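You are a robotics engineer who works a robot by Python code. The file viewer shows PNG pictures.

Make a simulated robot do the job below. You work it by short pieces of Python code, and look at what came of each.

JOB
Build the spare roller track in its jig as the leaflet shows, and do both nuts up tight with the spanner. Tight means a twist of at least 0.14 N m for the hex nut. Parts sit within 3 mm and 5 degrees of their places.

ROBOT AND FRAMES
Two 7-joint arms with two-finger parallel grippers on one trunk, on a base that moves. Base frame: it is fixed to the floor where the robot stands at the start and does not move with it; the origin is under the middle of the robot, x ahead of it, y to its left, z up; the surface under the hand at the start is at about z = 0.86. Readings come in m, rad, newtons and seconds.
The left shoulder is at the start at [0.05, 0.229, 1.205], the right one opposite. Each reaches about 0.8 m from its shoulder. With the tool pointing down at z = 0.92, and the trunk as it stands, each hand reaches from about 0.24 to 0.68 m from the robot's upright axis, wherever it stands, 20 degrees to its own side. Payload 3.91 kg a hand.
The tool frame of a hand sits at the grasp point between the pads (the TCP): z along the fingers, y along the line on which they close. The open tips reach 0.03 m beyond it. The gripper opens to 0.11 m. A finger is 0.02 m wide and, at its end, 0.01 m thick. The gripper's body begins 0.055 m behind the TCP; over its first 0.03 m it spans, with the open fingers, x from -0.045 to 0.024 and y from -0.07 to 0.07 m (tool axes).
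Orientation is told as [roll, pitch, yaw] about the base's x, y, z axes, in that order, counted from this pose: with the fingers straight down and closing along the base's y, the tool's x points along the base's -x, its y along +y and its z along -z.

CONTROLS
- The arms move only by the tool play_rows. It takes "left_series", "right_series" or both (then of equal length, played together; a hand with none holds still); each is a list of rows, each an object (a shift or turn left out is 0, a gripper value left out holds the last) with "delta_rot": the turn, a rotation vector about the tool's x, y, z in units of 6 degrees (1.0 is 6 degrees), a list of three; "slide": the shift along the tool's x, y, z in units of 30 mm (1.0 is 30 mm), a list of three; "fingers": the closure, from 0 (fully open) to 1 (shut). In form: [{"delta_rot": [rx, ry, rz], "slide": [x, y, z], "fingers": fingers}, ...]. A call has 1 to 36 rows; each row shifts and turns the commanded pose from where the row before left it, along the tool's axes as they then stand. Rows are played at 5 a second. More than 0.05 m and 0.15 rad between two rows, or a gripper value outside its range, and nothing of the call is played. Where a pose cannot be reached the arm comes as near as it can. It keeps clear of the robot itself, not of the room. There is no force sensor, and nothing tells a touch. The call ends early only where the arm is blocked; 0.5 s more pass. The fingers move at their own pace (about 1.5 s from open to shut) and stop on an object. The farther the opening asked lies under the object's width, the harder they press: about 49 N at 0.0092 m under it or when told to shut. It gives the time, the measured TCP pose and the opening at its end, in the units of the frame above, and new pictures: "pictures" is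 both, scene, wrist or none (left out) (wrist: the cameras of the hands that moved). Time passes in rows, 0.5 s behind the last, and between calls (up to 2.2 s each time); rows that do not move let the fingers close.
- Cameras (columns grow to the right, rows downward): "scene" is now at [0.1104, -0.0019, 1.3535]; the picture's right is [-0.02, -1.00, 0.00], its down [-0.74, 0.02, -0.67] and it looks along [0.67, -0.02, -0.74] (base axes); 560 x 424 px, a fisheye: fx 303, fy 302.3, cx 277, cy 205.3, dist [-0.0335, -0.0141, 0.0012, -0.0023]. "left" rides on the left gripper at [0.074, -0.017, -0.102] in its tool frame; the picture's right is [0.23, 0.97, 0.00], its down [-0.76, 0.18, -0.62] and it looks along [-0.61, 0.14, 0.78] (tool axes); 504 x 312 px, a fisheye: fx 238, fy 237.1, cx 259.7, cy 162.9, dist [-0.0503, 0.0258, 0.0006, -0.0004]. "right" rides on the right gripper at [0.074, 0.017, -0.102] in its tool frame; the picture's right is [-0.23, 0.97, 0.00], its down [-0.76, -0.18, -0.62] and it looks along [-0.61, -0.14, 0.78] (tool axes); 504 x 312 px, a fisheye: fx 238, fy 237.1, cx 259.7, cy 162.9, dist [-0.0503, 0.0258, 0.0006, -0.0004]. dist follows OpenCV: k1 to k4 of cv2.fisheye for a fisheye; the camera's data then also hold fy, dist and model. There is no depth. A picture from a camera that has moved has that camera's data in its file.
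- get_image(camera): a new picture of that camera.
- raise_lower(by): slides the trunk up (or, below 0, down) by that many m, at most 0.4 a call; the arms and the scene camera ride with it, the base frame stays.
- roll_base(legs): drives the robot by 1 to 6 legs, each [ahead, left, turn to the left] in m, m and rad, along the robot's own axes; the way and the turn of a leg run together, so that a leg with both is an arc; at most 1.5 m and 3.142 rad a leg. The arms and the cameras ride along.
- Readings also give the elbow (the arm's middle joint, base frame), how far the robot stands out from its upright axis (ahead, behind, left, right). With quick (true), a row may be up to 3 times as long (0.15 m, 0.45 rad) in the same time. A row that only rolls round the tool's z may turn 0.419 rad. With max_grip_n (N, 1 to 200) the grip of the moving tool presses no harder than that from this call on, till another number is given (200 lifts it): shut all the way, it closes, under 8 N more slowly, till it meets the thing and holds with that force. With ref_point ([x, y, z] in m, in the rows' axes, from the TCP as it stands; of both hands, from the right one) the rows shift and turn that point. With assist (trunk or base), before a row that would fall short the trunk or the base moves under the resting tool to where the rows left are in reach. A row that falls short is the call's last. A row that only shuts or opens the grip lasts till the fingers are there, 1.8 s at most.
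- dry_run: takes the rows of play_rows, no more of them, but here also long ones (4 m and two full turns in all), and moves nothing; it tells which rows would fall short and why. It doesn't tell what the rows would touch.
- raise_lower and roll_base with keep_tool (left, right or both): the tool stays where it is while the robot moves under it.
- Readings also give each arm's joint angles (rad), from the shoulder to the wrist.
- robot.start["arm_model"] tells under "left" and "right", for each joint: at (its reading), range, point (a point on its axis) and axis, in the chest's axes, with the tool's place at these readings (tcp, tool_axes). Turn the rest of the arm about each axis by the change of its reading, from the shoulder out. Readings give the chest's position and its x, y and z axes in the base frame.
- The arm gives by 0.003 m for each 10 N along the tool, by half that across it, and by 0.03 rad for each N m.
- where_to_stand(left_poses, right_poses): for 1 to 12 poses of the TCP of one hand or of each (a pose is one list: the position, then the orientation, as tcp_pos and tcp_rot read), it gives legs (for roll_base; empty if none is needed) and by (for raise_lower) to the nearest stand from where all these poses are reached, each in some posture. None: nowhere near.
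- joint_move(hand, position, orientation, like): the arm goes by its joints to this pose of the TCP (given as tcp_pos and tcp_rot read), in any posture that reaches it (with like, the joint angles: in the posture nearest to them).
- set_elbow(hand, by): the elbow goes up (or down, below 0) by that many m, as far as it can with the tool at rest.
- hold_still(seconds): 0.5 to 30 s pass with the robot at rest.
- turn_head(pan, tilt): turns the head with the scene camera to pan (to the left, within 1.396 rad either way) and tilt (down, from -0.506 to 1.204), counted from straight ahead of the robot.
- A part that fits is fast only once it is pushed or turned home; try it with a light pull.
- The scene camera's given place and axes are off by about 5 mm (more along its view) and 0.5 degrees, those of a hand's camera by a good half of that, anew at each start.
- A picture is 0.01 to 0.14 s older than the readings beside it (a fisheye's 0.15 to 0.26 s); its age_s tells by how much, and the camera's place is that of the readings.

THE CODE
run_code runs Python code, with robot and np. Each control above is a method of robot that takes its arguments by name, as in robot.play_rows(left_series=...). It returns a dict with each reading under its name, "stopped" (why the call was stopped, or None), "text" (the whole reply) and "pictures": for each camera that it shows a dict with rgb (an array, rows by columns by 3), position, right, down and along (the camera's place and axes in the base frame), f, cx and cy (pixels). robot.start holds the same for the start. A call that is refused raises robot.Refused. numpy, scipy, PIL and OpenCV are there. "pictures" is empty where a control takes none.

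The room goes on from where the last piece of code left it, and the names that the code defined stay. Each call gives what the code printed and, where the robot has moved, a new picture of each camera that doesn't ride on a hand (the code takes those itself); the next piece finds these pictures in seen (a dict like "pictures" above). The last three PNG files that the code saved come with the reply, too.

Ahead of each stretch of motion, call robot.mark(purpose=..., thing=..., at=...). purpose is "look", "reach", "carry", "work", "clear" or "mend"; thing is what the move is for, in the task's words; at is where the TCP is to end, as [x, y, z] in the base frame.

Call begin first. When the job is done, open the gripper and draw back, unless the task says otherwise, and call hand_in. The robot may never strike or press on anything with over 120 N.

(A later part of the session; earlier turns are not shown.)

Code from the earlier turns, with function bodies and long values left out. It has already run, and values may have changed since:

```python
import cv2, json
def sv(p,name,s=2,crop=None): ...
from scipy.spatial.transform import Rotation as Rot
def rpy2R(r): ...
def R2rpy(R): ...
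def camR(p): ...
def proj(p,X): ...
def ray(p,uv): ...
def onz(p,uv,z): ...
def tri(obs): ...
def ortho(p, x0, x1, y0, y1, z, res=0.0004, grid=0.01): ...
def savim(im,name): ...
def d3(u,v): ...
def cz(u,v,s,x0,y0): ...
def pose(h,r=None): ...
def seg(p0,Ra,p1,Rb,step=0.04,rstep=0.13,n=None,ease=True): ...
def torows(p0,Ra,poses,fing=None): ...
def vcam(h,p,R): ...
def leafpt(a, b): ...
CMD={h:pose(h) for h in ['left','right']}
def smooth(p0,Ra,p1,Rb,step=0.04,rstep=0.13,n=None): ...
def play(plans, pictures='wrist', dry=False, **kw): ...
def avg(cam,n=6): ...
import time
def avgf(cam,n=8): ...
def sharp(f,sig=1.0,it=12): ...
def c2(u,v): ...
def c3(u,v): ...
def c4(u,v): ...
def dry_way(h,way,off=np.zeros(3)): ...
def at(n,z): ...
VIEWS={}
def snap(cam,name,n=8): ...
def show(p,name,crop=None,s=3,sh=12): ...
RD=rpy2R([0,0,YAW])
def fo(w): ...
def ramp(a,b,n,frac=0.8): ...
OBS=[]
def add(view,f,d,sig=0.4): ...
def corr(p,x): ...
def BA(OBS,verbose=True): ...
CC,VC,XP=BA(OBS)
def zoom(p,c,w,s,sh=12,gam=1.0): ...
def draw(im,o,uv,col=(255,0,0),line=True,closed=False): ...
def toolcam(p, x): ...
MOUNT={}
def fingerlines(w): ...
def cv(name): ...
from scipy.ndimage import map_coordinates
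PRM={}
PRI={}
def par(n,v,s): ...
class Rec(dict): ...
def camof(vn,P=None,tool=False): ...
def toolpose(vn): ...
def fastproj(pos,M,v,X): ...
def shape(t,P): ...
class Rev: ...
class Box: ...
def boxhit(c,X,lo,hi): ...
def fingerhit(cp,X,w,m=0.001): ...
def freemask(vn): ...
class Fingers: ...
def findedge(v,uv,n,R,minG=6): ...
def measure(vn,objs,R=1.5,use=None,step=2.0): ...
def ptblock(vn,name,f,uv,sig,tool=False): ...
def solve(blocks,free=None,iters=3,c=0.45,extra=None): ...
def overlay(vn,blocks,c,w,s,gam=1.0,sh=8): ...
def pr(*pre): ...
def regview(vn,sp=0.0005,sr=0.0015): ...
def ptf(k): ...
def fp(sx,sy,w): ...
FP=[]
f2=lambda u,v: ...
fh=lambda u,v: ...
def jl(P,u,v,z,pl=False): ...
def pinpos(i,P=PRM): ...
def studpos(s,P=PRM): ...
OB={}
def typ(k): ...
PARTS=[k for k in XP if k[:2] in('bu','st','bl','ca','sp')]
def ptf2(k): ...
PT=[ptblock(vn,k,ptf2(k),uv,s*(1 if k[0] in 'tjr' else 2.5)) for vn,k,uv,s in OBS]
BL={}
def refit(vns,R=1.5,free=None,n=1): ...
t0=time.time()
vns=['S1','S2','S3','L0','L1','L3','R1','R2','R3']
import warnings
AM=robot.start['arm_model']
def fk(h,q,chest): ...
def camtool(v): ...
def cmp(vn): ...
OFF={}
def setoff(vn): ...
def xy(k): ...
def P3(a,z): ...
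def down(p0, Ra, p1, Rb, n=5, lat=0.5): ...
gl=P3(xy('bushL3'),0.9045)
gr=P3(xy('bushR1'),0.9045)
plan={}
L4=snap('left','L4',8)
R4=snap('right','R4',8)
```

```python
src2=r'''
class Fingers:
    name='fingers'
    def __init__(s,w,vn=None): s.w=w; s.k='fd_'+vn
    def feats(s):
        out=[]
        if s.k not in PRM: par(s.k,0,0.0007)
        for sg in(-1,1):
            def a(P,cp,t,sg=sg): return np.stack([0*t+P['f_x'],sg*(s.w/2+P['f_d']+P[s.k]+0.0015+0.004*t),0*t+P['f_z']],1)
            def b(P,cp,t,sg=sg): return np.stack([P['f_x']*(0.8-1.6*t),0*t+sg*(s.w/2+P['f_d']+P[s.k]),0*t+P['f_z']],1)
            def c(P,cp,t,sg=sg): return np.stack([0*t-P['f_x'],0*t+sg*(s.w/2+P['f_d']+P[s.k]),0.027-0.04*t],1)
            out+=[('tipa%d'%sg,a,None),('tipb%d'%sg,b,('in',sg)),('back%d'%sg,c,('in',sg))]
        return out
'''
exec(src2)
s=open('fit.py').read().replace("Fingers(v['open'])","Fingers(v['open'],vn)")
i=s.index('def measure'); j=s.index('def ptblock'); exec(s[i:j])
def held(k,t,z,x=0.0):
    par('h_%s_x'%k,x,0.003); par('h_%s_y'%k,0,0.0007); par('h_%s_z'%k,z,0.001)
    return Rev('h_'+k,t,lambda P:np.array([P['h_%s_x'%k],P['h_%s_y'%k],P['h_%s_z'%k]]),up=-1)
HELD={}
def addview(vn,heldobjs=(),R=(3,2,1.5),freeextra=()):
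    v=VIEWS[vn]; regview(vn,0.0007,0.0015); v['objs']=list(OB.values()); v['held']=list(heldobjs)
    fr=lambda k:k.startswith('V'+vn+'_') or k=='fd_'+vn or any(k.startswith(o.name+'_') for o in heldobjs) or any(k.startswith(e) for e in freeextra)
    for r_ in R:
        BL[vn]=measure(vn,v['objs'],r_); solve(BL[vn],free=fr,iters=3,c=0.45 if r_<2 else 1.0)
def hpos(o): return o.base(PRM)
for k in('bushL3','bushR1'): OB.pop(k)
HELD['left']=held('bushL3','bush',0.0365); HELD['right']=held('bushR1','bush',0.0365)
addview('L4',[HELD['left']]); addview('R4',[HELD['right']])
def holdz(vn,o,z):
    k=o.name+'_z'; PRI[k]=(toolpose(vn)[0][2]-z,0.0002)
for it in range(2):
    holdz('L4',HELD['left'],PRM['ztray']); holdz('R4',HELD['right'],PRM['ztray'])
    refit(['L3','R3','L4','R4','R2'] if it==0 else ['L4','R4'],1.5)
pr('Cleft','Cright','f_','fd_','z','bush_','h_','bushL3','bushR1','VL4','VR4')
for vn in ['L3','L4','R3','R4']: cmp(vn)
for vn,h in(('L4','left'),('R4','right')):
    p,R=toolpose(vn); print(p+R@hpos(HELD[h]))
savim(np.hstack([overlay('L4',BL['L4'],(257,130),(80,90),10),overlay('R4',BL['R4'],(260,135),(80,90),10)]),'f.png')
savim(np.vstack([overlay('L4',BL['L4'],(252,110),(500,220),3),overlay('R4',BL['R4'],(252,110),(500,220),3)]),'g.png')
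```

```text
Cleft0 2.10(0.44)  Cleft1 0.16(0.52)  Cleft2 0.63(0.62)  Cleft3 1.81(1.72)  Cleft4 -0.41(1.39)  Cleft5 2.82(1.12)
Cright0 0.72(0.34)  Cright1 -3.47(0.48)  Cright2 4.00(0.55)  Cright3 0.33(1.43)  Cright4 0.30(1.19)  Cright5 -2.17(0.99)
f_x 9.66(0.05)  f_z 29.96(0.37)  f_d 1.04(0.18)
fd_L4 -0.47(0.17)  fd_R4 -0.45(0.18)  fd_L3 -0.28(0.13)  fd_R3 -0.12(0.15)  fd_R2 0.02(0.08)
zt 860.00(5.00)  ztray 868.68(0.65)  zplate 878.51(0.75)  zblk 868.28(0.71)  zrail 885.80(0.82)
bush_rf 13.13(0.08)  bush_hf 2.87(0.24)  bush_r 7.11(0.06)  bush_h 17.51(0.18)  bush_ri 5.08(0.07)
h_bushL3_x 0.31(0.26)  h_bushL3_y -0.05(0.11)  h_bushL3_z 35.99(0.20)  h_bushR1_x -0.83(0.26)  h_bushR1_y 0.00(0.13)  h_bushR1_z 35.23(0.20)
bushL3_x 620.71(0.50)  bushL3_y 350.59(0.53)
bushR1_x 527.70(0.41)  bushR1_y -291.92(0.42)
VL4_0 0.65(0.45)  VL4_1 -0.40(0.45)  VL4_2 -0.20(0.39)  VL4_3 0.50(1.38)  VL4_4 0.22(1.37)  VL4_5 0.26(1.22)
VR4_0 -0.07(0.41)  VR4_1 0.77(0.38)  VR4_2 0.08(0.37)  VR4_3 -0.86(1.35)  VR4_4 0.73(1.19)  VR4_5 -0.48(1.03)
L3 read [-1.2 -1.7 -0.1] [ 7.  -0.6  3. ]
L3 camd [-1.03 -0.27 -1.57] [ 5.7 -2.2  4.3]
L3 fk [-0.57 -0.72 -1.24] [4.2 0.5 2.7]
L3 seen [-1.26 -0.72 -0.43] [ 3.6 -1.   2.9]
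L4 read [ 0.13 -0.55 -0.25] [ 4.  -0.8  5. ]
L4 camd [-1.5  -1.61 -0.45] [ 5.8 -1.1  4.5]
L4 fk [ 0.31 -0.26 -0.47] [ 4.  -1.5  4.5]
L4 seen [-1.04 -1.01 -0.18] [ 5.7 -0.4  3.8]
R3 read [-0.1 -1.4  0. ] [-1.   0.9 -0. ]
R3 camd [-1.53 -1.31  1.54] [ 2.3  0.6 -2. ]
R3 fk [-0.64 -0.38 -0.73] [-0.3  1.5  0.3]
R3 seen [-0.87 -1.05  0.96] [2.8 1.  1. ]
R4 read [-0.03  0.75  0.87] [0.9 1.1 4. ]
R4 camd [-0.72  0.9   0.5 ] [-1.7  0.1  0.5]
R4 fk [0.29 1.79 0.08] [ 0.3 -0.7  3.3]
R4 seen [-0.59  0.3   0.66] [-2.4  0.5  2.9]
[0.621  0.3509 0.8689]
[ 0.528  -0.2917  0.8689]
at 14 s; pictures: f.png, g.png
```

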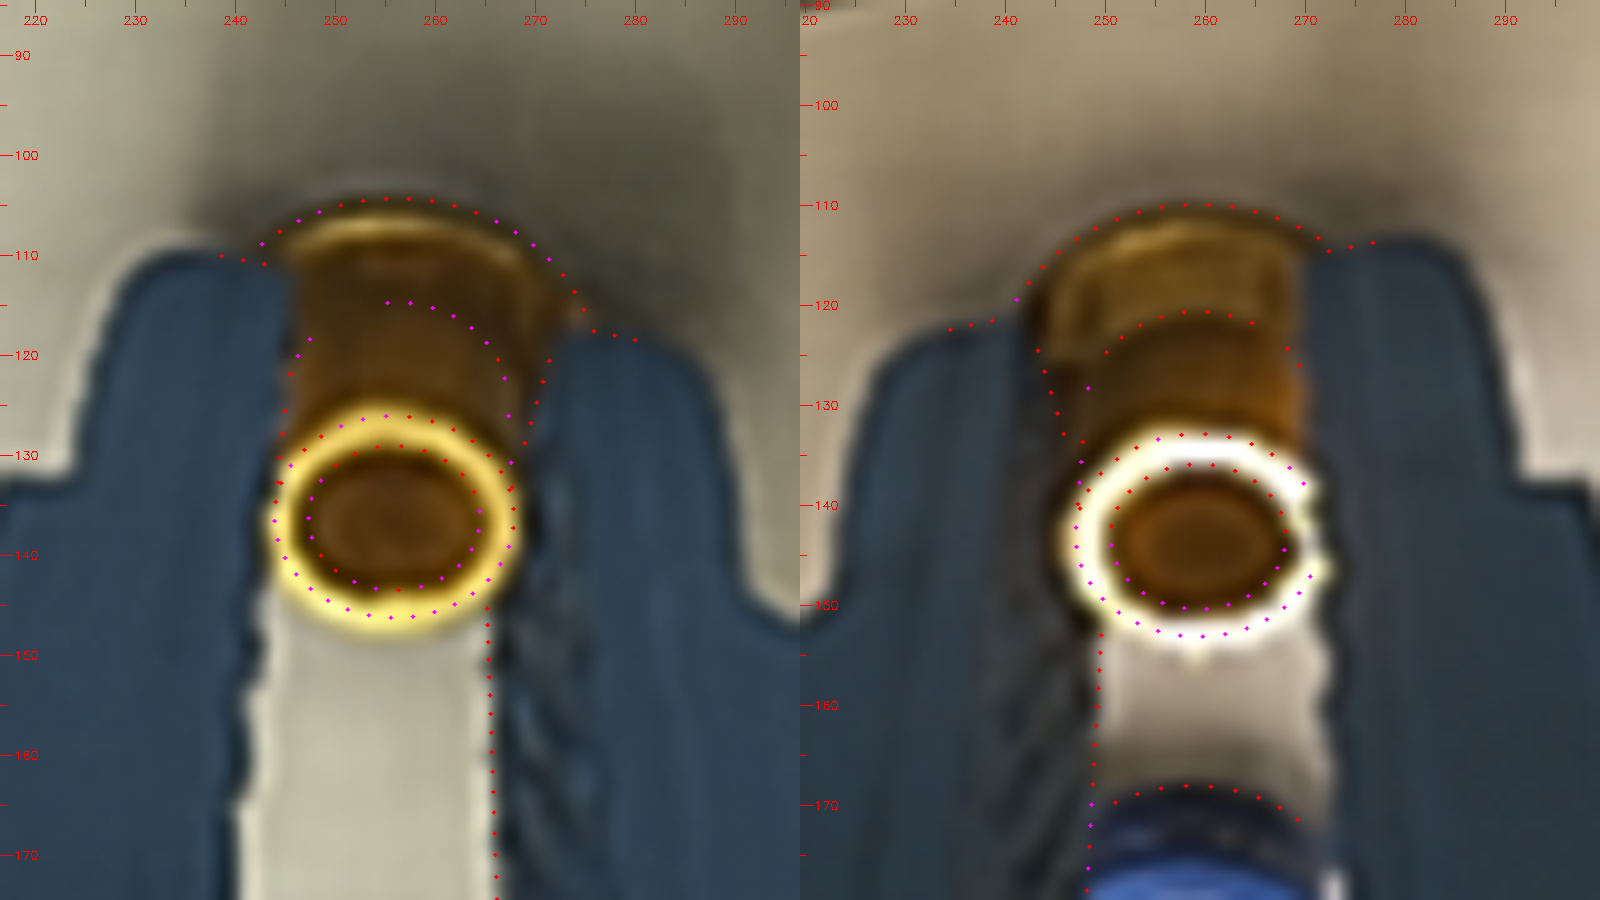

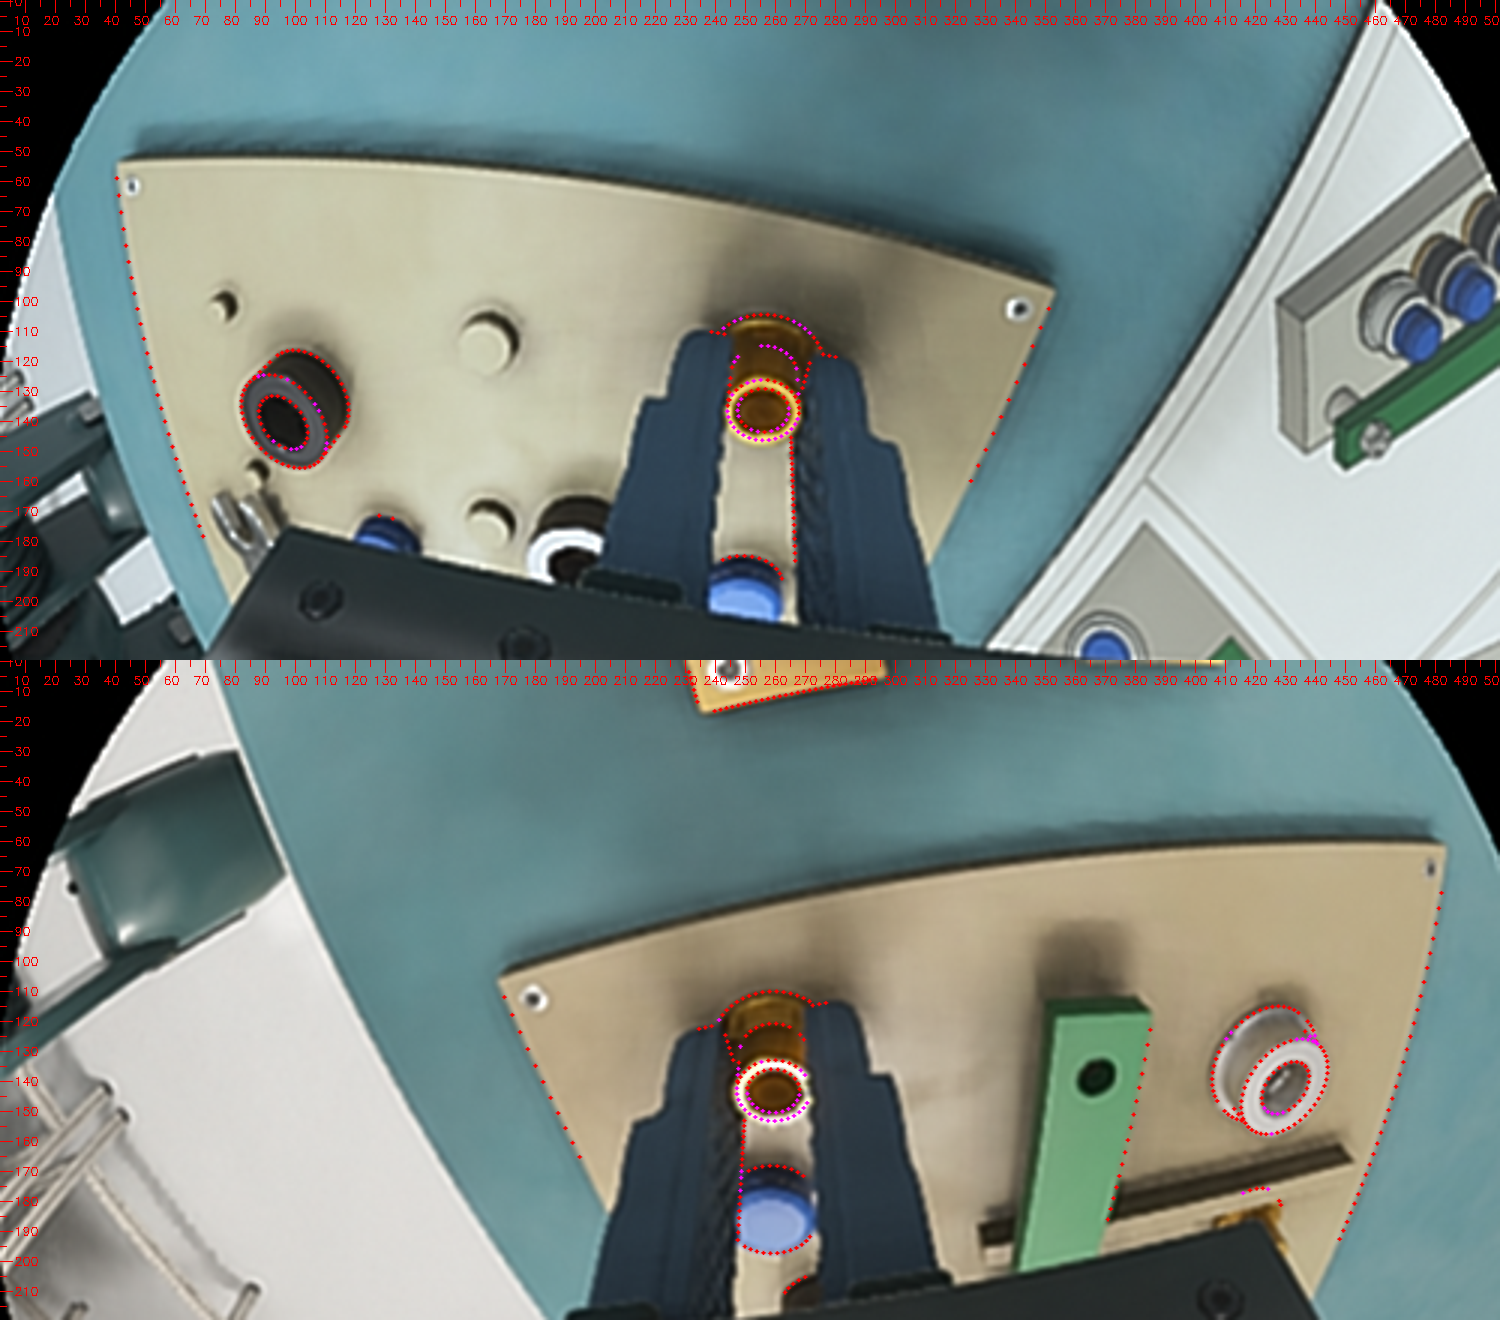

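```python
src3=r'''
POL={('bush','hole'):1,('black','hole'):1,('steel','hole'):1,('sp','hole'):1,('disc','hole'):1,('bush','b0'):1,('black','b0'):1,('cap','b0'):1}
def findedge(v,uv,n,R,minG=6,pol=None,polw=None):
    if 'lin' not in v: v['lin']=sharp(v['flt'],0.8,3).astype(np.float32) if v['cam']!='scene' else cv2.GaussianBlur(v['flt'],(0,0),0.4)
    ss=np.arange(-R-1,R+1.01,0.25); tg=np.stack([-n[:,1],n[:,0]],1); prof=0
    for k in(-0.7,0,0.7):
        Q=(uv+tg*k)[:,None,:]+n[:,None,:]*ss[None,:,None]
        prof=prof+np.stack([map_coordinates(v['lin'][...,c],[Q[...,1],Q[...,0]],order=1,mode='nearest') for c in range(3)],-1)/3
    dg=prof[:,4:]-prof[:,:-4]; ss=ss[2:-2]
    lum=dg.mean(-1,keepdims=True); g=np.sqrt((lum[...,0])**2+3*((dg-lum)**2).sum(-1))
    if pol is not None: g=np.maximum(0,(dg@(polw if polw is not None else np.ones(3)/3))*pol[:,None])
    pk=(g[:,1:-1]>=g[:,:-2])&(g[:,1:-1]>g[:,2:]); sc=np.where(pk,g[:,1:-1]*np.exp(-0.5*(ss[1:-1]/(0.7*R))**2),0)
    i=sc.argmax(1)+1; ar=np.arange(len(uv)); G=g[ar,i]; ok=(sc.max(1)>0)&(G>minG)
    W=np.maximum(g-0.7*G[:,None],0)*(np.abs(ss[None]-ss[i][:,None])<=0.76); off=(W*ss).sum(1)/np.maximum(W.sum(1),1e-9)
    return uv+n*off[:,None],G,ok
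class Disc:
    t='disc'
    def __init__(s,name,c,rk): s.name=name; s.base=c; s.rk=rk
    def feats(s):
        def f(P,cp,t): a=2*np.pi*t; return s.base(P)+P[s.rk]*np.stack([np.cos(a),np.sin(a),0*a],1)
        return [('hole',f,None)]
    def hit(s,cp,X,m=0): return np.zeros(len(X),bool)
def measure(vn,objs,R=1.5,use=None,step=2.0):
    v=VIEWS[vn]; blocks=[]; hand=v['cam']!='scene'
    fm=freemask(vn)
    wobjs=objs; tobjs=list(v.get('held',[]))+([Fingers(v['open'],vn)] if hand and v.get('fing',True) else [])
    if hand: tp,tR=toolpose(vn); tc=camof(vn,tool=True)['position']
    cw=camof(vn)['position']; cams={False:camof(vn),True:camof(vn,tool=True) if hand else None}; Ms={k:camR(c) for k,c in cams.items() if c}
    cand=[]
    for tool,ob in [(False,o) for o in wobjs]+[(True,o) for o in tobjs]:
        if use is not None and ob.name not in use: continue
        if ob.name in v.get('skip',()): continue
        cam=cams[tool]; cp=cam['position']; M=Ms[tool]
        for fn,f,mode in ob.feats():
            if (ob.name,fn) in v.get('skip',()): continue
            u=fastproj(cp,M,v,f(PRM,cp,np.linspace(0,1,9)))
            if u[:,0].max()<0 or u[:,0].min()>fm.shape[1] or u[:,1].max()<0 or u[:,1].min()>fm.shape[0]: continue
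            ln=np.linalg.norm(np.diff(u,axis=0),axis=1).sum(); N=int(min(90,ln/step))
            if isinstance(ob,Disc):
                if ln<7: continue
                N=max(N,8)
            if N<2: continue
            pol=None
            if mode=='box':
                fc=ob.facing(fn,cp)
                if fc>0.0002:
                    if ob.mode=='sil' or fc<0.0017: continue
                    f=ob.facefeat(fn); pol=-1; fn=fn+'f'
            if isinstance(mode,tuple) and mode[1]*(cp[1]-mode[1]*(v['open']/2+PRM['f_d']))>-0.004: continue
            t=(np.arange(N)+0.5)/N; X=f(PRM,cp,t); uv=fastproj(cp,M,v,X); tg=fastproj(cp,M,v,f(PRM,cp,t+1e-4))-uv
            tg/=np.maximum(np.linalg.norm(tg,axis=1,keepdims=True),1e-12); n=np.stack([-tg[:,1],tg[:,0]],1)
            if pol is not None:
                c_,a_,b_=ob.get(PRM); cen=ob.loc(PRM,np.array([[(b_[0]+b_[1])/2,(b_[2]+b_[3])/2,b_[5]]]))
                pol=pol*np.sign(((uv-fastproj(cp,M,v,X+0.02*(cen-X)))*n).sum(1))
            elif (getattr(ob,'t',None),fn) in POL: pol=POL[(ob.t,fn)]*np.sign(((uv-uv.mean(0))*n).sum(1))
            ui=np.round(uv).astype(int); ok=(ui[:,0]>=0)&(ui[:,0]<fm.shape[1])&(ui[:,1]>=0)&(ui[:,1]<fm.shape[0])
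            ok[ok]&=fm[ui[ok,1],ui[ok,0]]>0
            if mode in('near','far'):
                b=ob.base(PRM); e=X[:,:2]-b[:2]; d=cp[:2]-b[:2]; cs=(e@d)/np.linalg.norm(e,axis=1)/np.linalg.norm(d)-np.linalg.norm(e,axis=1)/np.linalg.norm(d)
                ok&=(cs>0.0) if mode=='near' else (cs<0.0)
            if ok.sum()<2: continue
            cand.append(dict(vn=vn,tool=tool,ob=ob,fn=fn,f=f,t=t[ok],n=n[ok],uv=uv[ok],X=X[ok],pol=None if pol is None else pol[ok]))
    if not cand: return []
    Xw=np.vstack([c['X']@tR.T+tp if c['tool'] else c['X'] for c in cand]); own=np.concatenate([[id(c['ob'])]*len(c['t']) for c in cand]); tl=np.concatenate([[c['tool']]*len(c['t']) for c in cand]); isf=np.concatenate([[c['ob'].name=='fingers']*len(c['t']) for c in cand])
    dr=(cw-Xw)/np.linalg.norm(cw-Xw,axis=1,keepdims=True); ok=np.ones(len(Xw),bool)
    for o2 in wobjs:
        if isinstance(o2,Disc): continue
        me=own==id(o2); h=np.where(me,o2.hit(cw,Xw+dr*0.0006,-0.0003),o2.hit(cw,Xw+dr*0.003,0.0008)); ok&=~(h&~tl)
    if hand:
        Xt=(Xw+dr*0.0006-tp)@tR
        ok&=~(np.where(tl,fingerhit(tc,Xt,v['open']-0.001,0.0003),fingerhit(tc,Xt,v['open']-0.001,0.0012))&~isf)
        for o2 in v.get('held',[]): ok&=~np.where(own==id(o2),o2.hit(tc,Xt,-0.0003),o2.hit(tc,Xt,0.001))
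    i=0
    for c in cand:
        k=ok[i:i+len(c['t'])]; i+=len(k)
        if k.sum()<2: continue
        m,G,g=findedge(v,c['uv'][k],c['n'][k],R,pol=None if c['pol'] is None else c['pol'][k])
        if g.sum()<2: continue
        sig=np.sqrt(0.35**2+(5/G[g])**2)*np.sqrt(1+g.sum()/8.)*(1.3 if not hand else 1)*getattr(c['ob'],'wt',1)
        blocks.append(dict(vn=vn,tool=c['tool'],ob=c['ob'],fn=c['fn'],f=c['f'],t=c['t'][k][g],n=c['n'][k][g],m=m[g],sig=sig))
    return blocks
def facefeat(s,e):
    def f(P,cp,t):
        x0,x1,y0,y1,z0,z1=s.get(P)[2]; L=np.zeros((len(t),3)); L[:,2]=z1-P[s.bev]; m=0.002
        if e[0]=='x': L[:,0]=x0 if e[1]=='0' else x1; L[:,1]=y0+m+(y1-y0-2*m)*t
        else: L[:,1]=y0 if e[1]=='0' else y1; L[:,0]=x0+m+(x1-x0-2*m)*t
        return s.loc(P,L)
    return f
Box.facefeat=facefeat
'''
exec(src3)
for n,b in(('tL','bev_t'),('tR','bev_t'),('plate','bev_p'),('rail','bev_r')):
    OB[n].mode='all'; OB[n].bev=b; par(b,0.0005,0.0007)
par('scr_r',0.0015,0.001); par('scj_r',0.002,0.001)
NEW=[]
for k in ['tLfl','tLnl','tLfr','tLnr','tRfl','tRnl','tRfr','tRnr','jfl','jnl','jfr','jnr','railA','railB']:
    OB[k]=Disc(k,ptf2(k),{'t':'scr_r','j':'scj_r','r':'rail_ri'}[k[0]]); NEW.append(OB[k])
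for v in VIEWS.values():
    if v['objs']: v['objs']=v['objs']+NEW
PRM.update(bush_r=0.0077,bush_ri=0.0054,bush_h=0.0182)
for n in range(1,6): OB['pin%d'%n].wt=2
PRM['pin_h']=0.0215
VIEWS['R3']['skip']=['bushR2']; VIEWS['R4']['skip']=['bushR2']
t0=time.time()
refit(['L4','R4'],1.5,free=lambda k:k[0] in 'hV')
for it in range(2):
    holdz('L4',HELD['left'],PRM['ztray']); holdz('R4',HELD['right'],PRM['ztray'])
    refit(list(BL),1.25)
print(time.time()-t0)
pr('Cleft','Cright','f_','fd_','z','bush_','black_','steel_','cap_','pin_','h_','bushL3','bushR1','VL4','VR4','bev','sc','pl_')
for vn in ['L3','L4','R3','R4']: cmp(vn)
for vn,h in(('L4','left'),('R4','right')):
    p,R=toolpose(vn); print(p+R@hpos(HELD[h]))
savim(np.hstack([overlay('L4',BL['L4'],(257,130),(80,90),10),overlay('R4',BL['R4'],(260,135),(80,90),10)]),'f.png')
savim(np.vstack([overlay('L4',BL['L4'],(252,110),(500,220),3),overlay('R4',BL['R4'],(252,110),(500,220),3)]),'g.png')
```

```text
8.107691287994385
Cleft0 2.60(0.46)  Cleft1 -0.06(0.51)  Cleft2 1.55(0.68)  Cleft3 2.60(1.64)  Cleft4 -2.31(1.43)  Cleft5 3.41(1.10)
Cright0 0.82(0.34)  Cright1 -3.76(0.46)  Cright2 4.73(0.57)  Cright3 0.92(1.36)  Cright4 -0.36(1.18)  Cright5 -2.10(0.98)
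f_x 9.64(0.06)  f_z 30.32(0.36)  f_d 0.86(0.17)
fd_L4 -0.18(0.18)  fd_R4 -0.33(0.18)  fd_L3 0.08(0.15)  fd_R3 -0.02(0.15)  fd_R2 -0.02(0.16)  fd_L0 -0.07(0.17)  fd_L1 0.00(0.17)  fd_R1 -0.04(0.16)
zt 860.00(5.00)  ztray 867.68(0.64)  zplate 877.17(0.74)  zblk 867.39(0.70)  zrail 885.06(0.73)
bush_rf 13.37(0.08)  bush_hf 2.90(0.26)  bush_r 7.57(0.06)  bush_h 18.08(0.18)  bush_ri 5.35(0.06)
black_r 14.14(0.06)  black_h 12.64(0.16)  black_ri 8.11(0.10)
steel_rf 16.98(0.16)  steel_hf 2.82(0.62)  steel_r 14.47(0.09)  steel_h 11.86(0.25)  steel_ri 7.91(0.11)
cap_r 10.93(0.09)  cap_h 10.07(0.24)  cap_c 1.50(0.00)
pin_r 4.82(0.22)  pin_h 19.87(1.29)  pin_c 1.20(0.00)  pin_u -15.61(0.39)  pin_v -0.38(0.18)  pin_p 33.54(0.16)
h_bushL3_x 0.04(0.26)  h_bushL3_y -0.07(0.14)  h_bushL3_z 36.83(0.20)  h_bushR1_x -1.31(0.27)  h_bushR1_y -0.04(0.12)  h_bushR1_z 36.10(0.20)
bushL3_x 621.04(0.50)  bushL3_y 350.51(0.55)
bushR1_x 527.63(0.40)  bushR1_y -292.22(0.41)
VL4_0 0.71(0.45)  VL4_1 -0.50(0.44)  VL4_2 -0.23(0.37)  VL4_3 0.92(1.34)  VL4_4 -0.01(1.31)  VL4_5 0.29(1.07)
VR4_0 0.14(0.40)  VR4_1 0.76(0.37)  VR4_2 0.12(0.37)  VR4_3 -0.45(1.30)  VR4_4 0.19(1.15)  VR4_5 -0.78(0.97)
bev_t 0.98(0.35)  bev_p 0.89(0.51)  bev_r 0.46(0.35)
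sc_x 45.49(0.15)  sc_y 122.65(0.19)  screw_h 0.31(0.16)  scr_r 1.29(0.07)  scj_r 1.86(0.11)
pl_hx 37.91(0.18)  pl_hy 115.06(0.19)  pl_x -0.17(0.25)  pl_y -0.09(0.14)  pl_a 0.54(1.48)
L3 read [-1.2 -1.7 -0.1] [ 7.  -0.6  3. ]
L3 camd [-1.03 -0.27 -1.57] [ 5.7 -2.2  4.3]
L3 fk [-0.57 -0.72 -1.24] [4.2 0.5 2.7]
L3 seen [-1.19 -0.64 -0.54] [ 4.1 -2.   3.5]
L4 read [ 0.13 -0.55 -0.25] [ 4.  -0.8  5. ]
L4 camd [-1.5  -1.61 -0.45] [ 5.8 -1.1  4.5]
L4 fk [ 0.31 -0.26 -0.47] [ 4.  -1.5  4.5]
L4 seen [-0.95 -0.85 -0.3 ] [ 6.3 -0.9  4.1]
R3 read [-0.1 -1.4  0. ] [-1.   0.9 -0. ]
R3 camd [-1.53 -1.31  1.54] [ 2.3  0.6 -2. ]
R3 fk [-0.64 -0.38 -0.73] [-0.3  1.5  0.3]
R3 seen [-0.82 -0.91  1.03] [2.6 0.8 0.8]
R4 read [-0.03  0.75  0.87] [0.9 1.1 4. ]
R4 camd [-0.72  0.9   0.5 ] [-1.7  0.1  0.5]
R4 fk [0.29 1.79 0.08] [ 0.3 -0.7  3.3]
R4 seen [-0.42  0.44  0.7 ] [-1.8  1.   2.7]
[0.6211 0.3508 0.8679]
[ 0.5281 -0.292   0.868 ]
at 14 s; pictures: f.png, g.png
```

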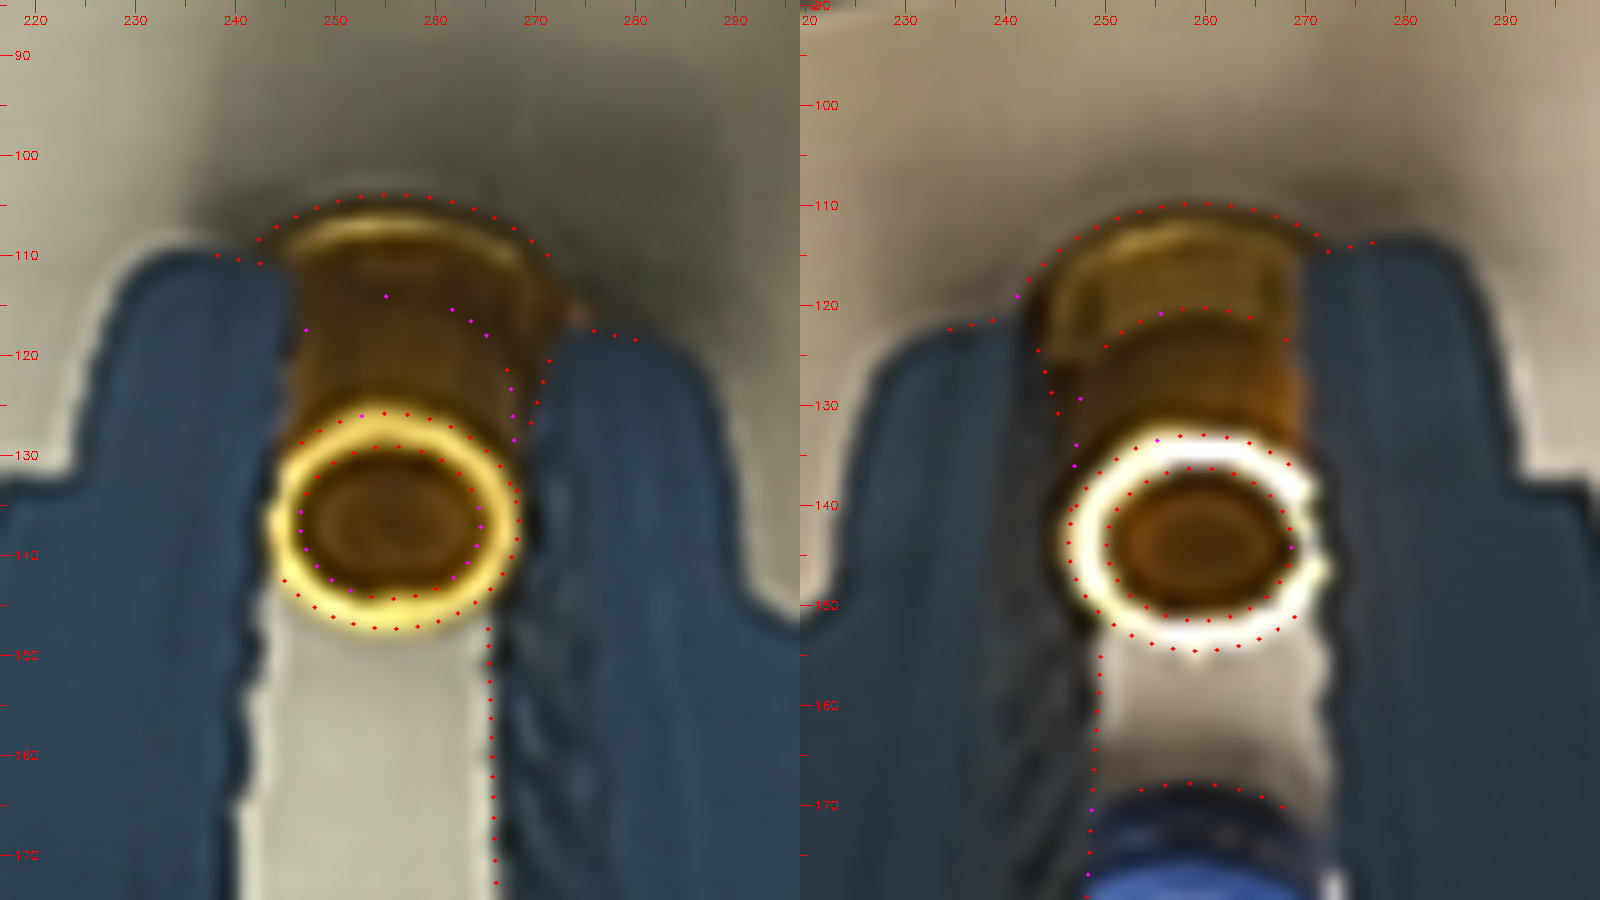

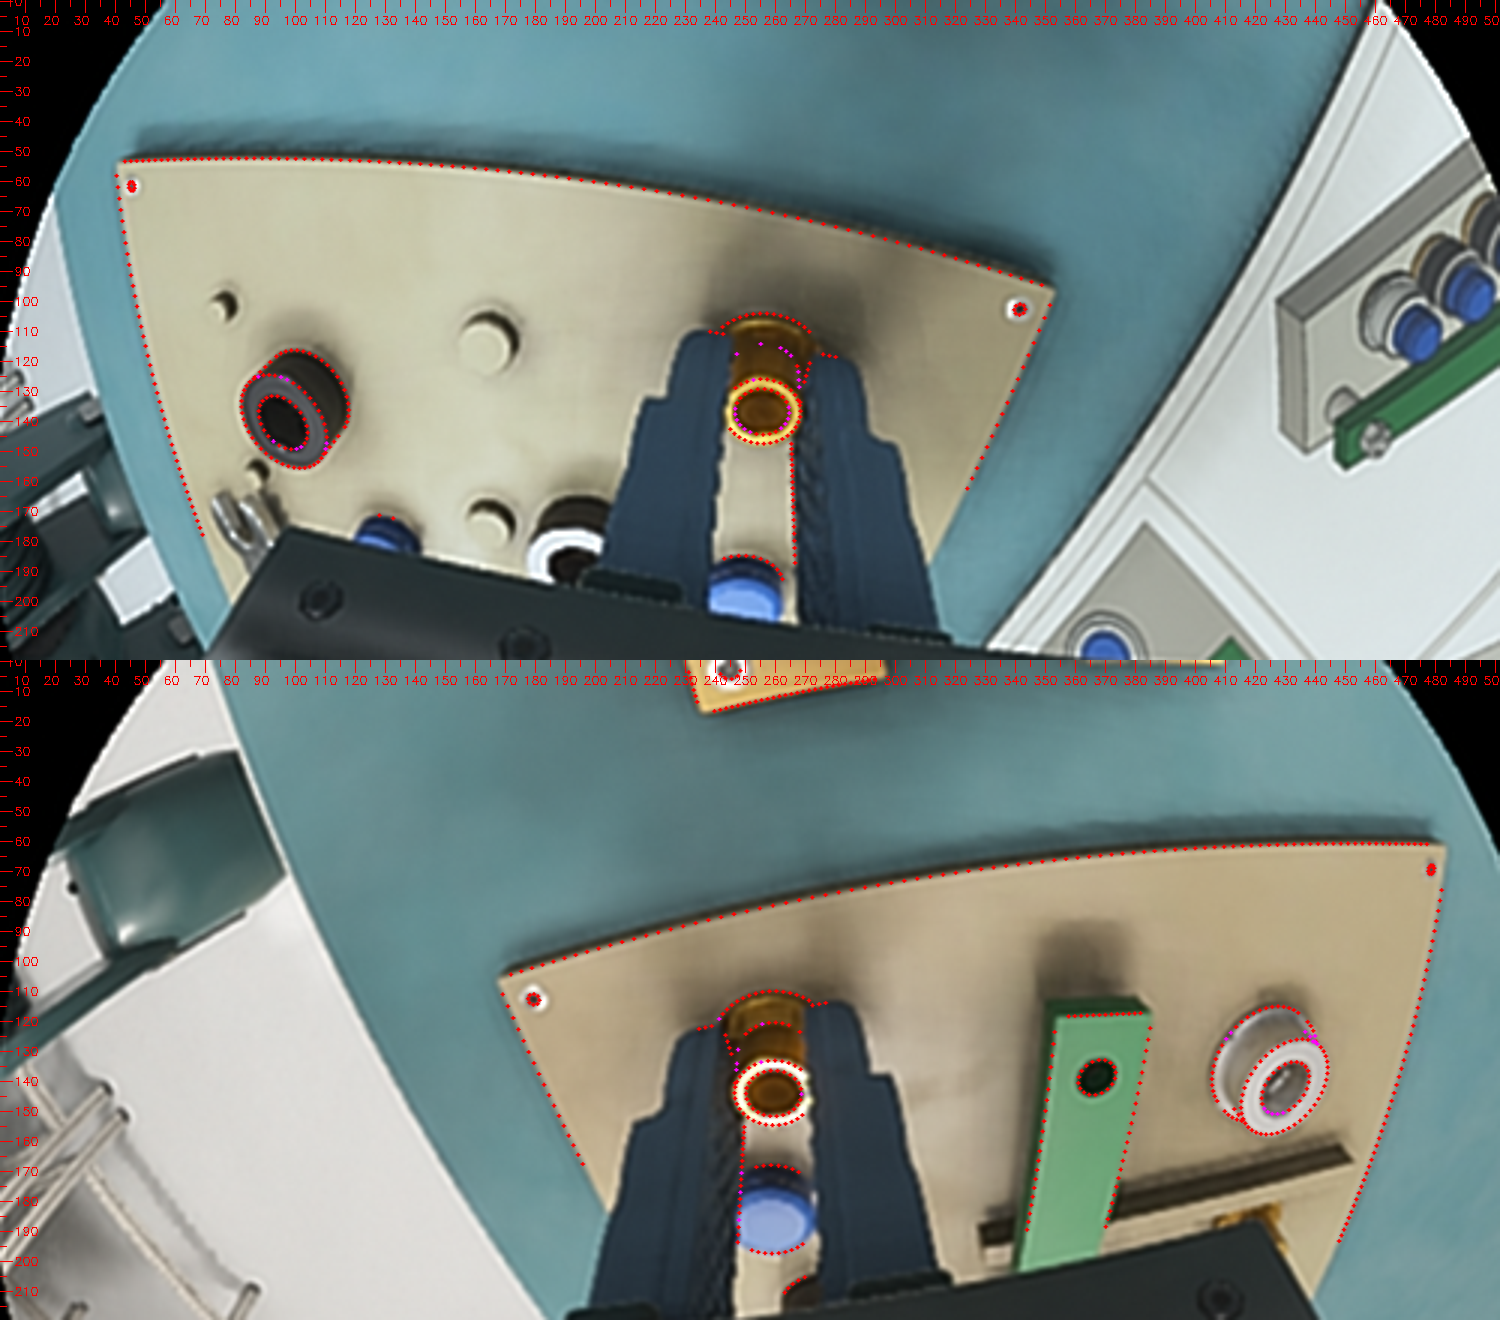

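```python
src4=r'''
def curve(pts,rad=0.04):
    pts=[np.array(p,float) for p in pts]; pts=[p for i,p in enumerate(pts) if i==0 or np.linalg.norm(p-pts[i-1])>1e-5]; out=[pts[0]]
    for i in range(1,len(pts)-1):
        a,b,c=pts[i-1:i+2]; la=np.linalg.norm(a-b); lc=np.linalg.norm(c-b)
        ra=min(rad,la*(0.75 if i==1 else 0.5)); rc=min(rad,lc*(0.75 if i==len(pts)-2 else 0.5))
        A=b+(a-b)/la*ra; C=b+(c-b)/lc*rc
        for t in np.linspace(0,1,15): out.append((1-t)**2*A+2*t*(1-t)*b+t*t*C)
    out.append(pts[-1]); return np.array(out)
def path(pts,Ra,Rb,vmax=0.045,acc=0.012,n=None,rad=0.04,rwin=(0.1,0.85),rmax=0.13):
    C=curve(pts,rad); s=np.concatenate([[0],np.cumsum(np.linalg.norm(np.diff(C,axis=0),axis=1))]); Lt=s[-1]
    rv=Rot.from_matrix(Ra.T@Rb).as_rotvec(); N=max(2,int(np.ceil(np.linalg.norm(rv)/rmax*1.25/(rwin[1]-rwin[0]))))
    prof=lambda N:np.array([min(vmax,acc*(i+0.7),acc*0.8*(N-i-0.4)) for i in range(N)])
    while prof(N).sum()<Lt: N+=1
    if n: N=max(N,n)
    v=prof(N); ss=np.cumsum(v)/v.sum()*Lt; out=[]
    for i,a in enumerate(ss):
        t=np.clip(((i+1)/N-rwin[0])/(rwin[1]-rwin[0]),0,1); t=0.5*t+0.5*(3*t*t-2*t**3)
        out.append((np.array([np.interp(a,s,C[:,k]) for k in range(3)]),Ra@Rot.from_rotvec(rv*t).as_matrix()))
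    return out
def arc(h,p1,Rb,ztop,start=None,**kw):
    p0,Ra=start or CMD[h]
    return path([p0,P3(p0,max(ztop,p0[2])),P3(p1,max(ztop,p1[2])),p1],Ra,Rb,**kw)
def tcpfor(h,target,R=None):
    # commanded TCP that puts the held part's base at target
    R=RD if R is None else R
    return np.array(target)-R@hpos(HELD[h])-OFF[h]
'''
exec(src4)
setoff('L4'); setoff('R4')
t=tcpfor('left',pinpos(3)+[0,0,0.034])
pl=arc('left',t,RD,0.972)
pr_=path([CMD['right'][0],CMD['right'][0]+[0,0,0.05],CMD['right'][0]+[0.005,0.0,0.062]],RD,RD)
print(len(pl),t)
plan={'left':(pl,None),'right':(pr_,None)}
d=play(plan,dry=True)
if 'every row' in d['text']:
    robot.mark(purpose='carry',thing='bush',at=t.tolist())
    r=play(plan,pictures=None)
    L5=snap('left','L5',10); R5=snap('right','R5',6)
    addview('L5',[HELD['left']]); addview('R5',[HELD['right']])
    cmp('L5'); cmp('R5'); pr('h_')
    savim(zoom(L5,(255,105),(260,200),6)[0],'f.png'); savim(overlay('L5',BL['L5'],(255,105),(260,200),6),'g.png')
```

```text
16 [ 0.5583 -0.0883  0.9483]
every row is in reach
left t 17.4 at [ 0.5587 -0.0895  0.9467] rot [ 0.001  0.004 -1.515] err mm [ 0.4 -1.2 -1.6] rerr [ 0.004 -0.001  0.005] open 0.0153 q [1.372, 0.18, -1.58, 1.628, 1.374, -1.543, -0.063]
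right t 17.4 at [ 0.534  -0.2905  0.9667] rot [-0.001  0.001 -1.516] err mm [0.5 0.5 1.3] rerr [0.001 0.001 0.004] open 0.0153 q [1.365, 1.033, -1.518, 2.11, -1.726, 1.518, -0.546]
L5 read [ 0.36 -1.24 -1.6 ] [ 4.  -0.8  5. ]
L5 camd [ 0.05 -0.92 -1.86] [ 5.1 -0.2  1.7]
L5 fk [ 0.4  -0.33 -3.61] [5.3 1.7 5.7]
L5 seen [-0.71 -1.96 -0.74] [3.8 0.3 2. ]
R5 read [0.47 0.55 1.27] [0.9 1.1 4. ]
R5 camd [-0.98 -0.46  1.82] [0.8 0.3 1.3]
R5 fk [-0.07  1.35  0.66] [-0.1 -1.2  3.6]
R5 seen [-0.45 -0.07  1.59] [0.7 0.4 2.8]
h_bushL3_x -0.34(0.14)  h_bushL3_y -0.03(0.10)  h_bushL3_z 36.87(0.19)  h_bushR1_x -1.45(0.14)  h_bushR1_y -0.07(0.09)  h_bushR1_z 36.15(0.19)
at 17 s; pictures: scene, f.png, g.png
```

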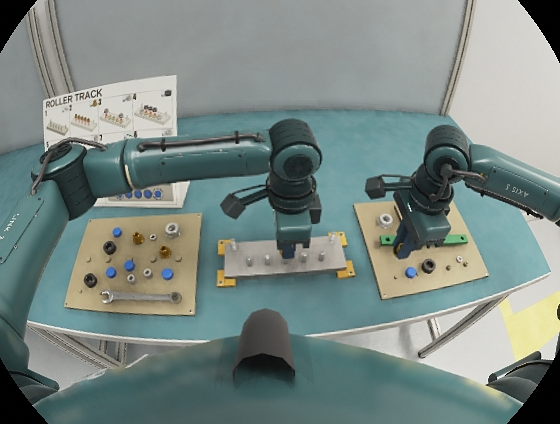

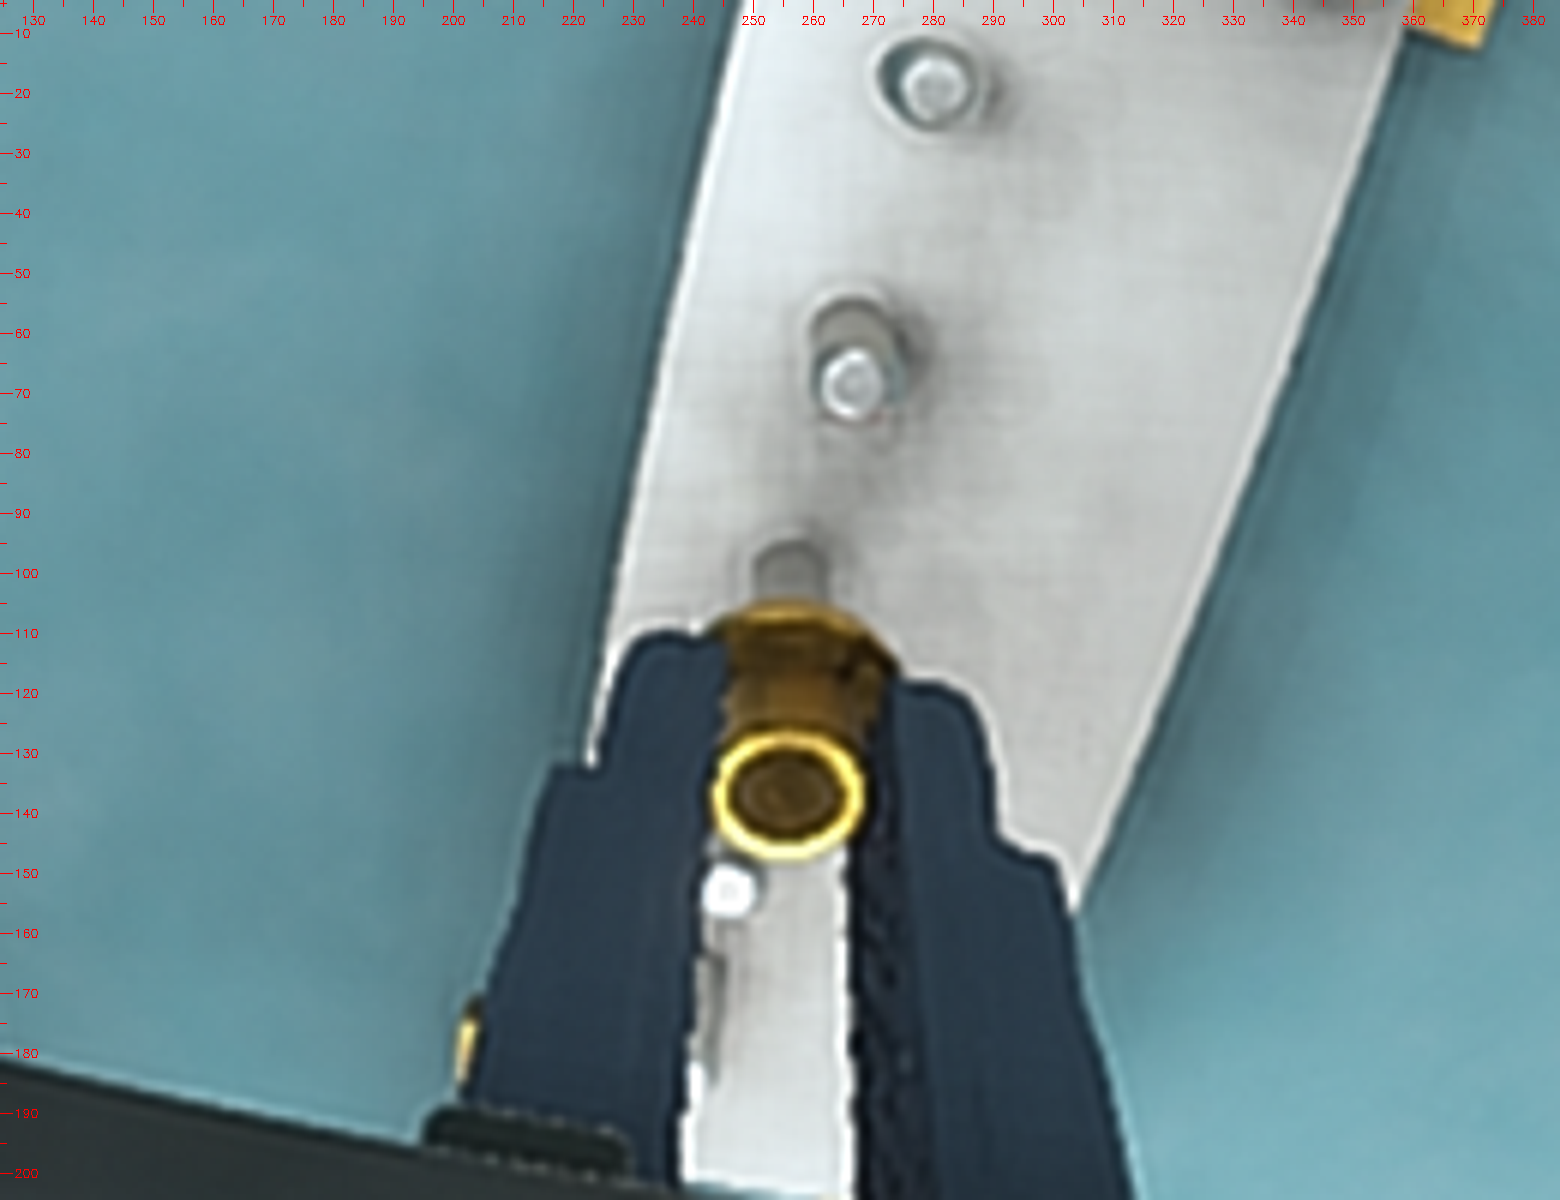

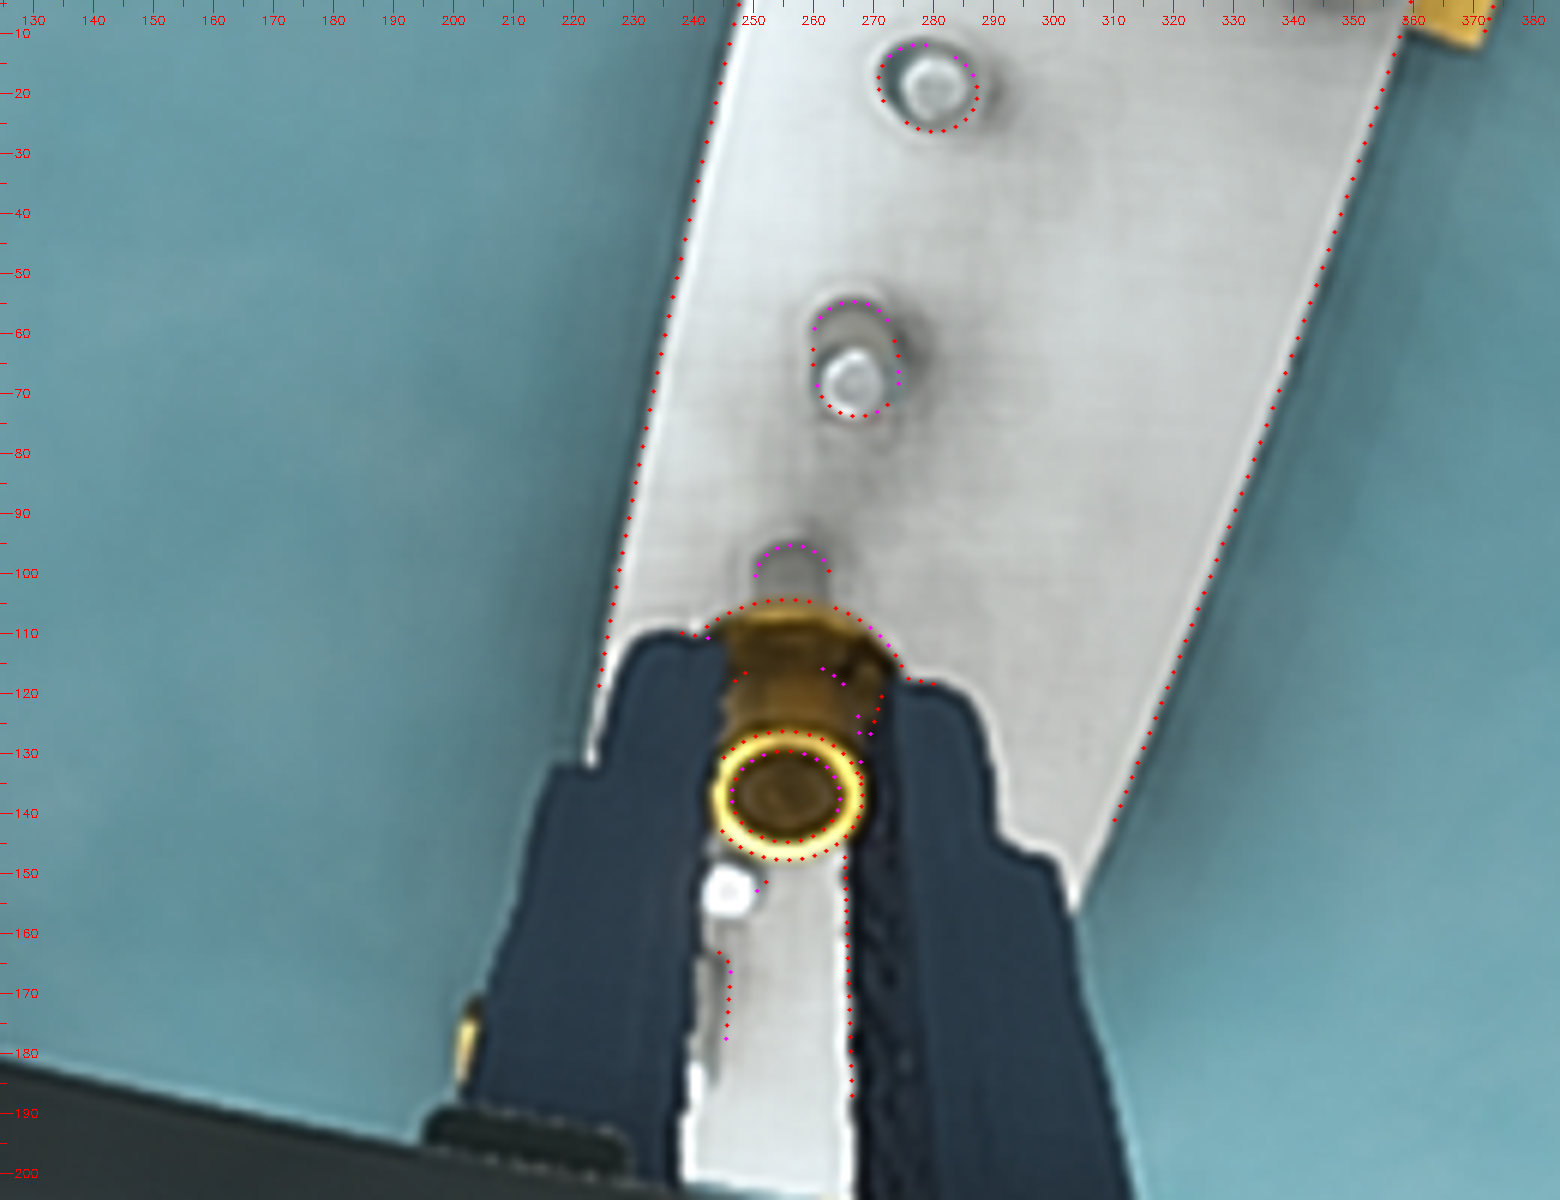

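```python
class Pin(Rev):
    def feats(s):
        out=[o for o in Rev.feats(s) if o[0]!='t0']
        def f(P,cp,t): a=2*np.pi*t; r=P[s.t+'_rt']; return s.base(P)+np.stack([r*np.cos(a),r*np.sin(a),0*a+P[s.t+'_h']],1)
        return out+[('face',f,None)]
par('pin_rt',0.0037,0.001); par('stud_rt',0.002,0.001)
POL[('pin','face')]=-1; POL[('pin','b0')]=1
for i in range(1,6): OB['pin%d'%i].__class__=Pin; OB['pin%d'%i].wt=1
for vn in ['S1','S2','S3','L0','R1']: VIEWS[vn]['skip']=[('pin%d'%i,'face') for i in range(1,6)]
VIEWS['R5']['skip']=['bushR2']
PRM['pin_h']=0.0215; PRM['pin_r']=0.005
refit(['L5','R2'],2.0,free=lambda k:k.startswith(('VL5','pin_')),n=2)
for it in range(2):
    holdz('L4',HELD['left'],PRM['ztray']); holdz('R4',HELD['right'],PRM['ztray'])
    refit(list(BL),1.25)
pr('Cleft','Cright','z','bush_','pin_','h_','VL5','pl_')
cmp('L5')
def gap(vn,target):
    p,R=toolpose(vn); b=p+R@hpos(VIEWS[vn]['held'][0]); e=np.array(target)-b; print(vn,'held base',b,'target',target,'to go mm',(e*1e3).round(2)); return e
e=gap('L5',pinpos(3))
savim(np.hstack([overlay('L5',BL['L5'],(268,85),(70,170),7),overlay('L5',BL['L5'],(268,85),(70,170),7,sh=0)]),'g.png')
savim(overlay('R2',BL['R2'],(330,68),(180,100),9),'h.png')
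```

```text
Cleft0 2.45(0.43)  Cleft1 0.07(0.48)  Cleft2 1.87(0.62)  Cleft3 2.70(1.55)  Cleft4 -2.30(1.31)  Cleft5 3.09(1.04)
Cright0 0.88(0.32)  Cright1 -3.90(0.45)  Cright2 4.92(0.53)  Cright3 0.97(1.30)  Cright4 -0.36(1.14)  Cright5 -2.08(0.95)
zt 860.00(5.00)  ztray 867.52(0.60)  zplate 877.26(0.67)  zblk 867.20(0.66)  zrail 884.89(0.68)
bush_rf 13.32(0.08)  bush_hf 3.08(0.24)  bush_r 7.63(0.05)  bush_h 17.96(0.18)  bush_ri 5.46(0.05)
pin_r 4.88(0.08)  pin_h 22.29(0.55)  pin_c 1.20(0.00)  pin_u -15.96(0.12)  pin_v -0.06(0.15)  pin_p 33.53(0.08)  pin_rt 3.21(0.09)
h_bushL3_x -0.41(0.25)  h_bushL3_y -0.03(0.10)  h_bushL3_z 37.17(0.19)  h_bushR1_x -1.63(0.25)  h_bushR1_y -0.08(0.10)  h_bushR1_z 36.47(0.19)
VL5_0 -0.62(0.41)  VL5_1 0.77(0.42)  VL5_2 0.14(0.47)  VL5_3 -0.68(1.39)  VL5_4 -0.45(1.32)  VL5_5 -0.99(1.28)
pl_hx 37.73(0.12)  pl_hy 114.95(0.18)  pl_x -0.09(0.19)  pl_y -0.11(0.14)  pl_a -1.18(1.22)
L5 read [ 0.36 -1.24 -1.6 ] [ 4.  -0.8  5. ]
L5 camd [ 0.05 -0.92 -1.86] [ 5.1 -0.2  1.7]
L5 fk [ 0.4  -0.33 -3.61] [5.3 1.7 5.7]
L5 seen [-0.44 -2.05 -1.01] [3.4 0.9 2. ]
L5 held base [ 0.5579 -0.0906  0.9101] target [ 0.557  -0.0887  0.8773] to go mm [ -0.82   1.87 -32.86]
at 17 s; pictures: g.png, h.png
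```

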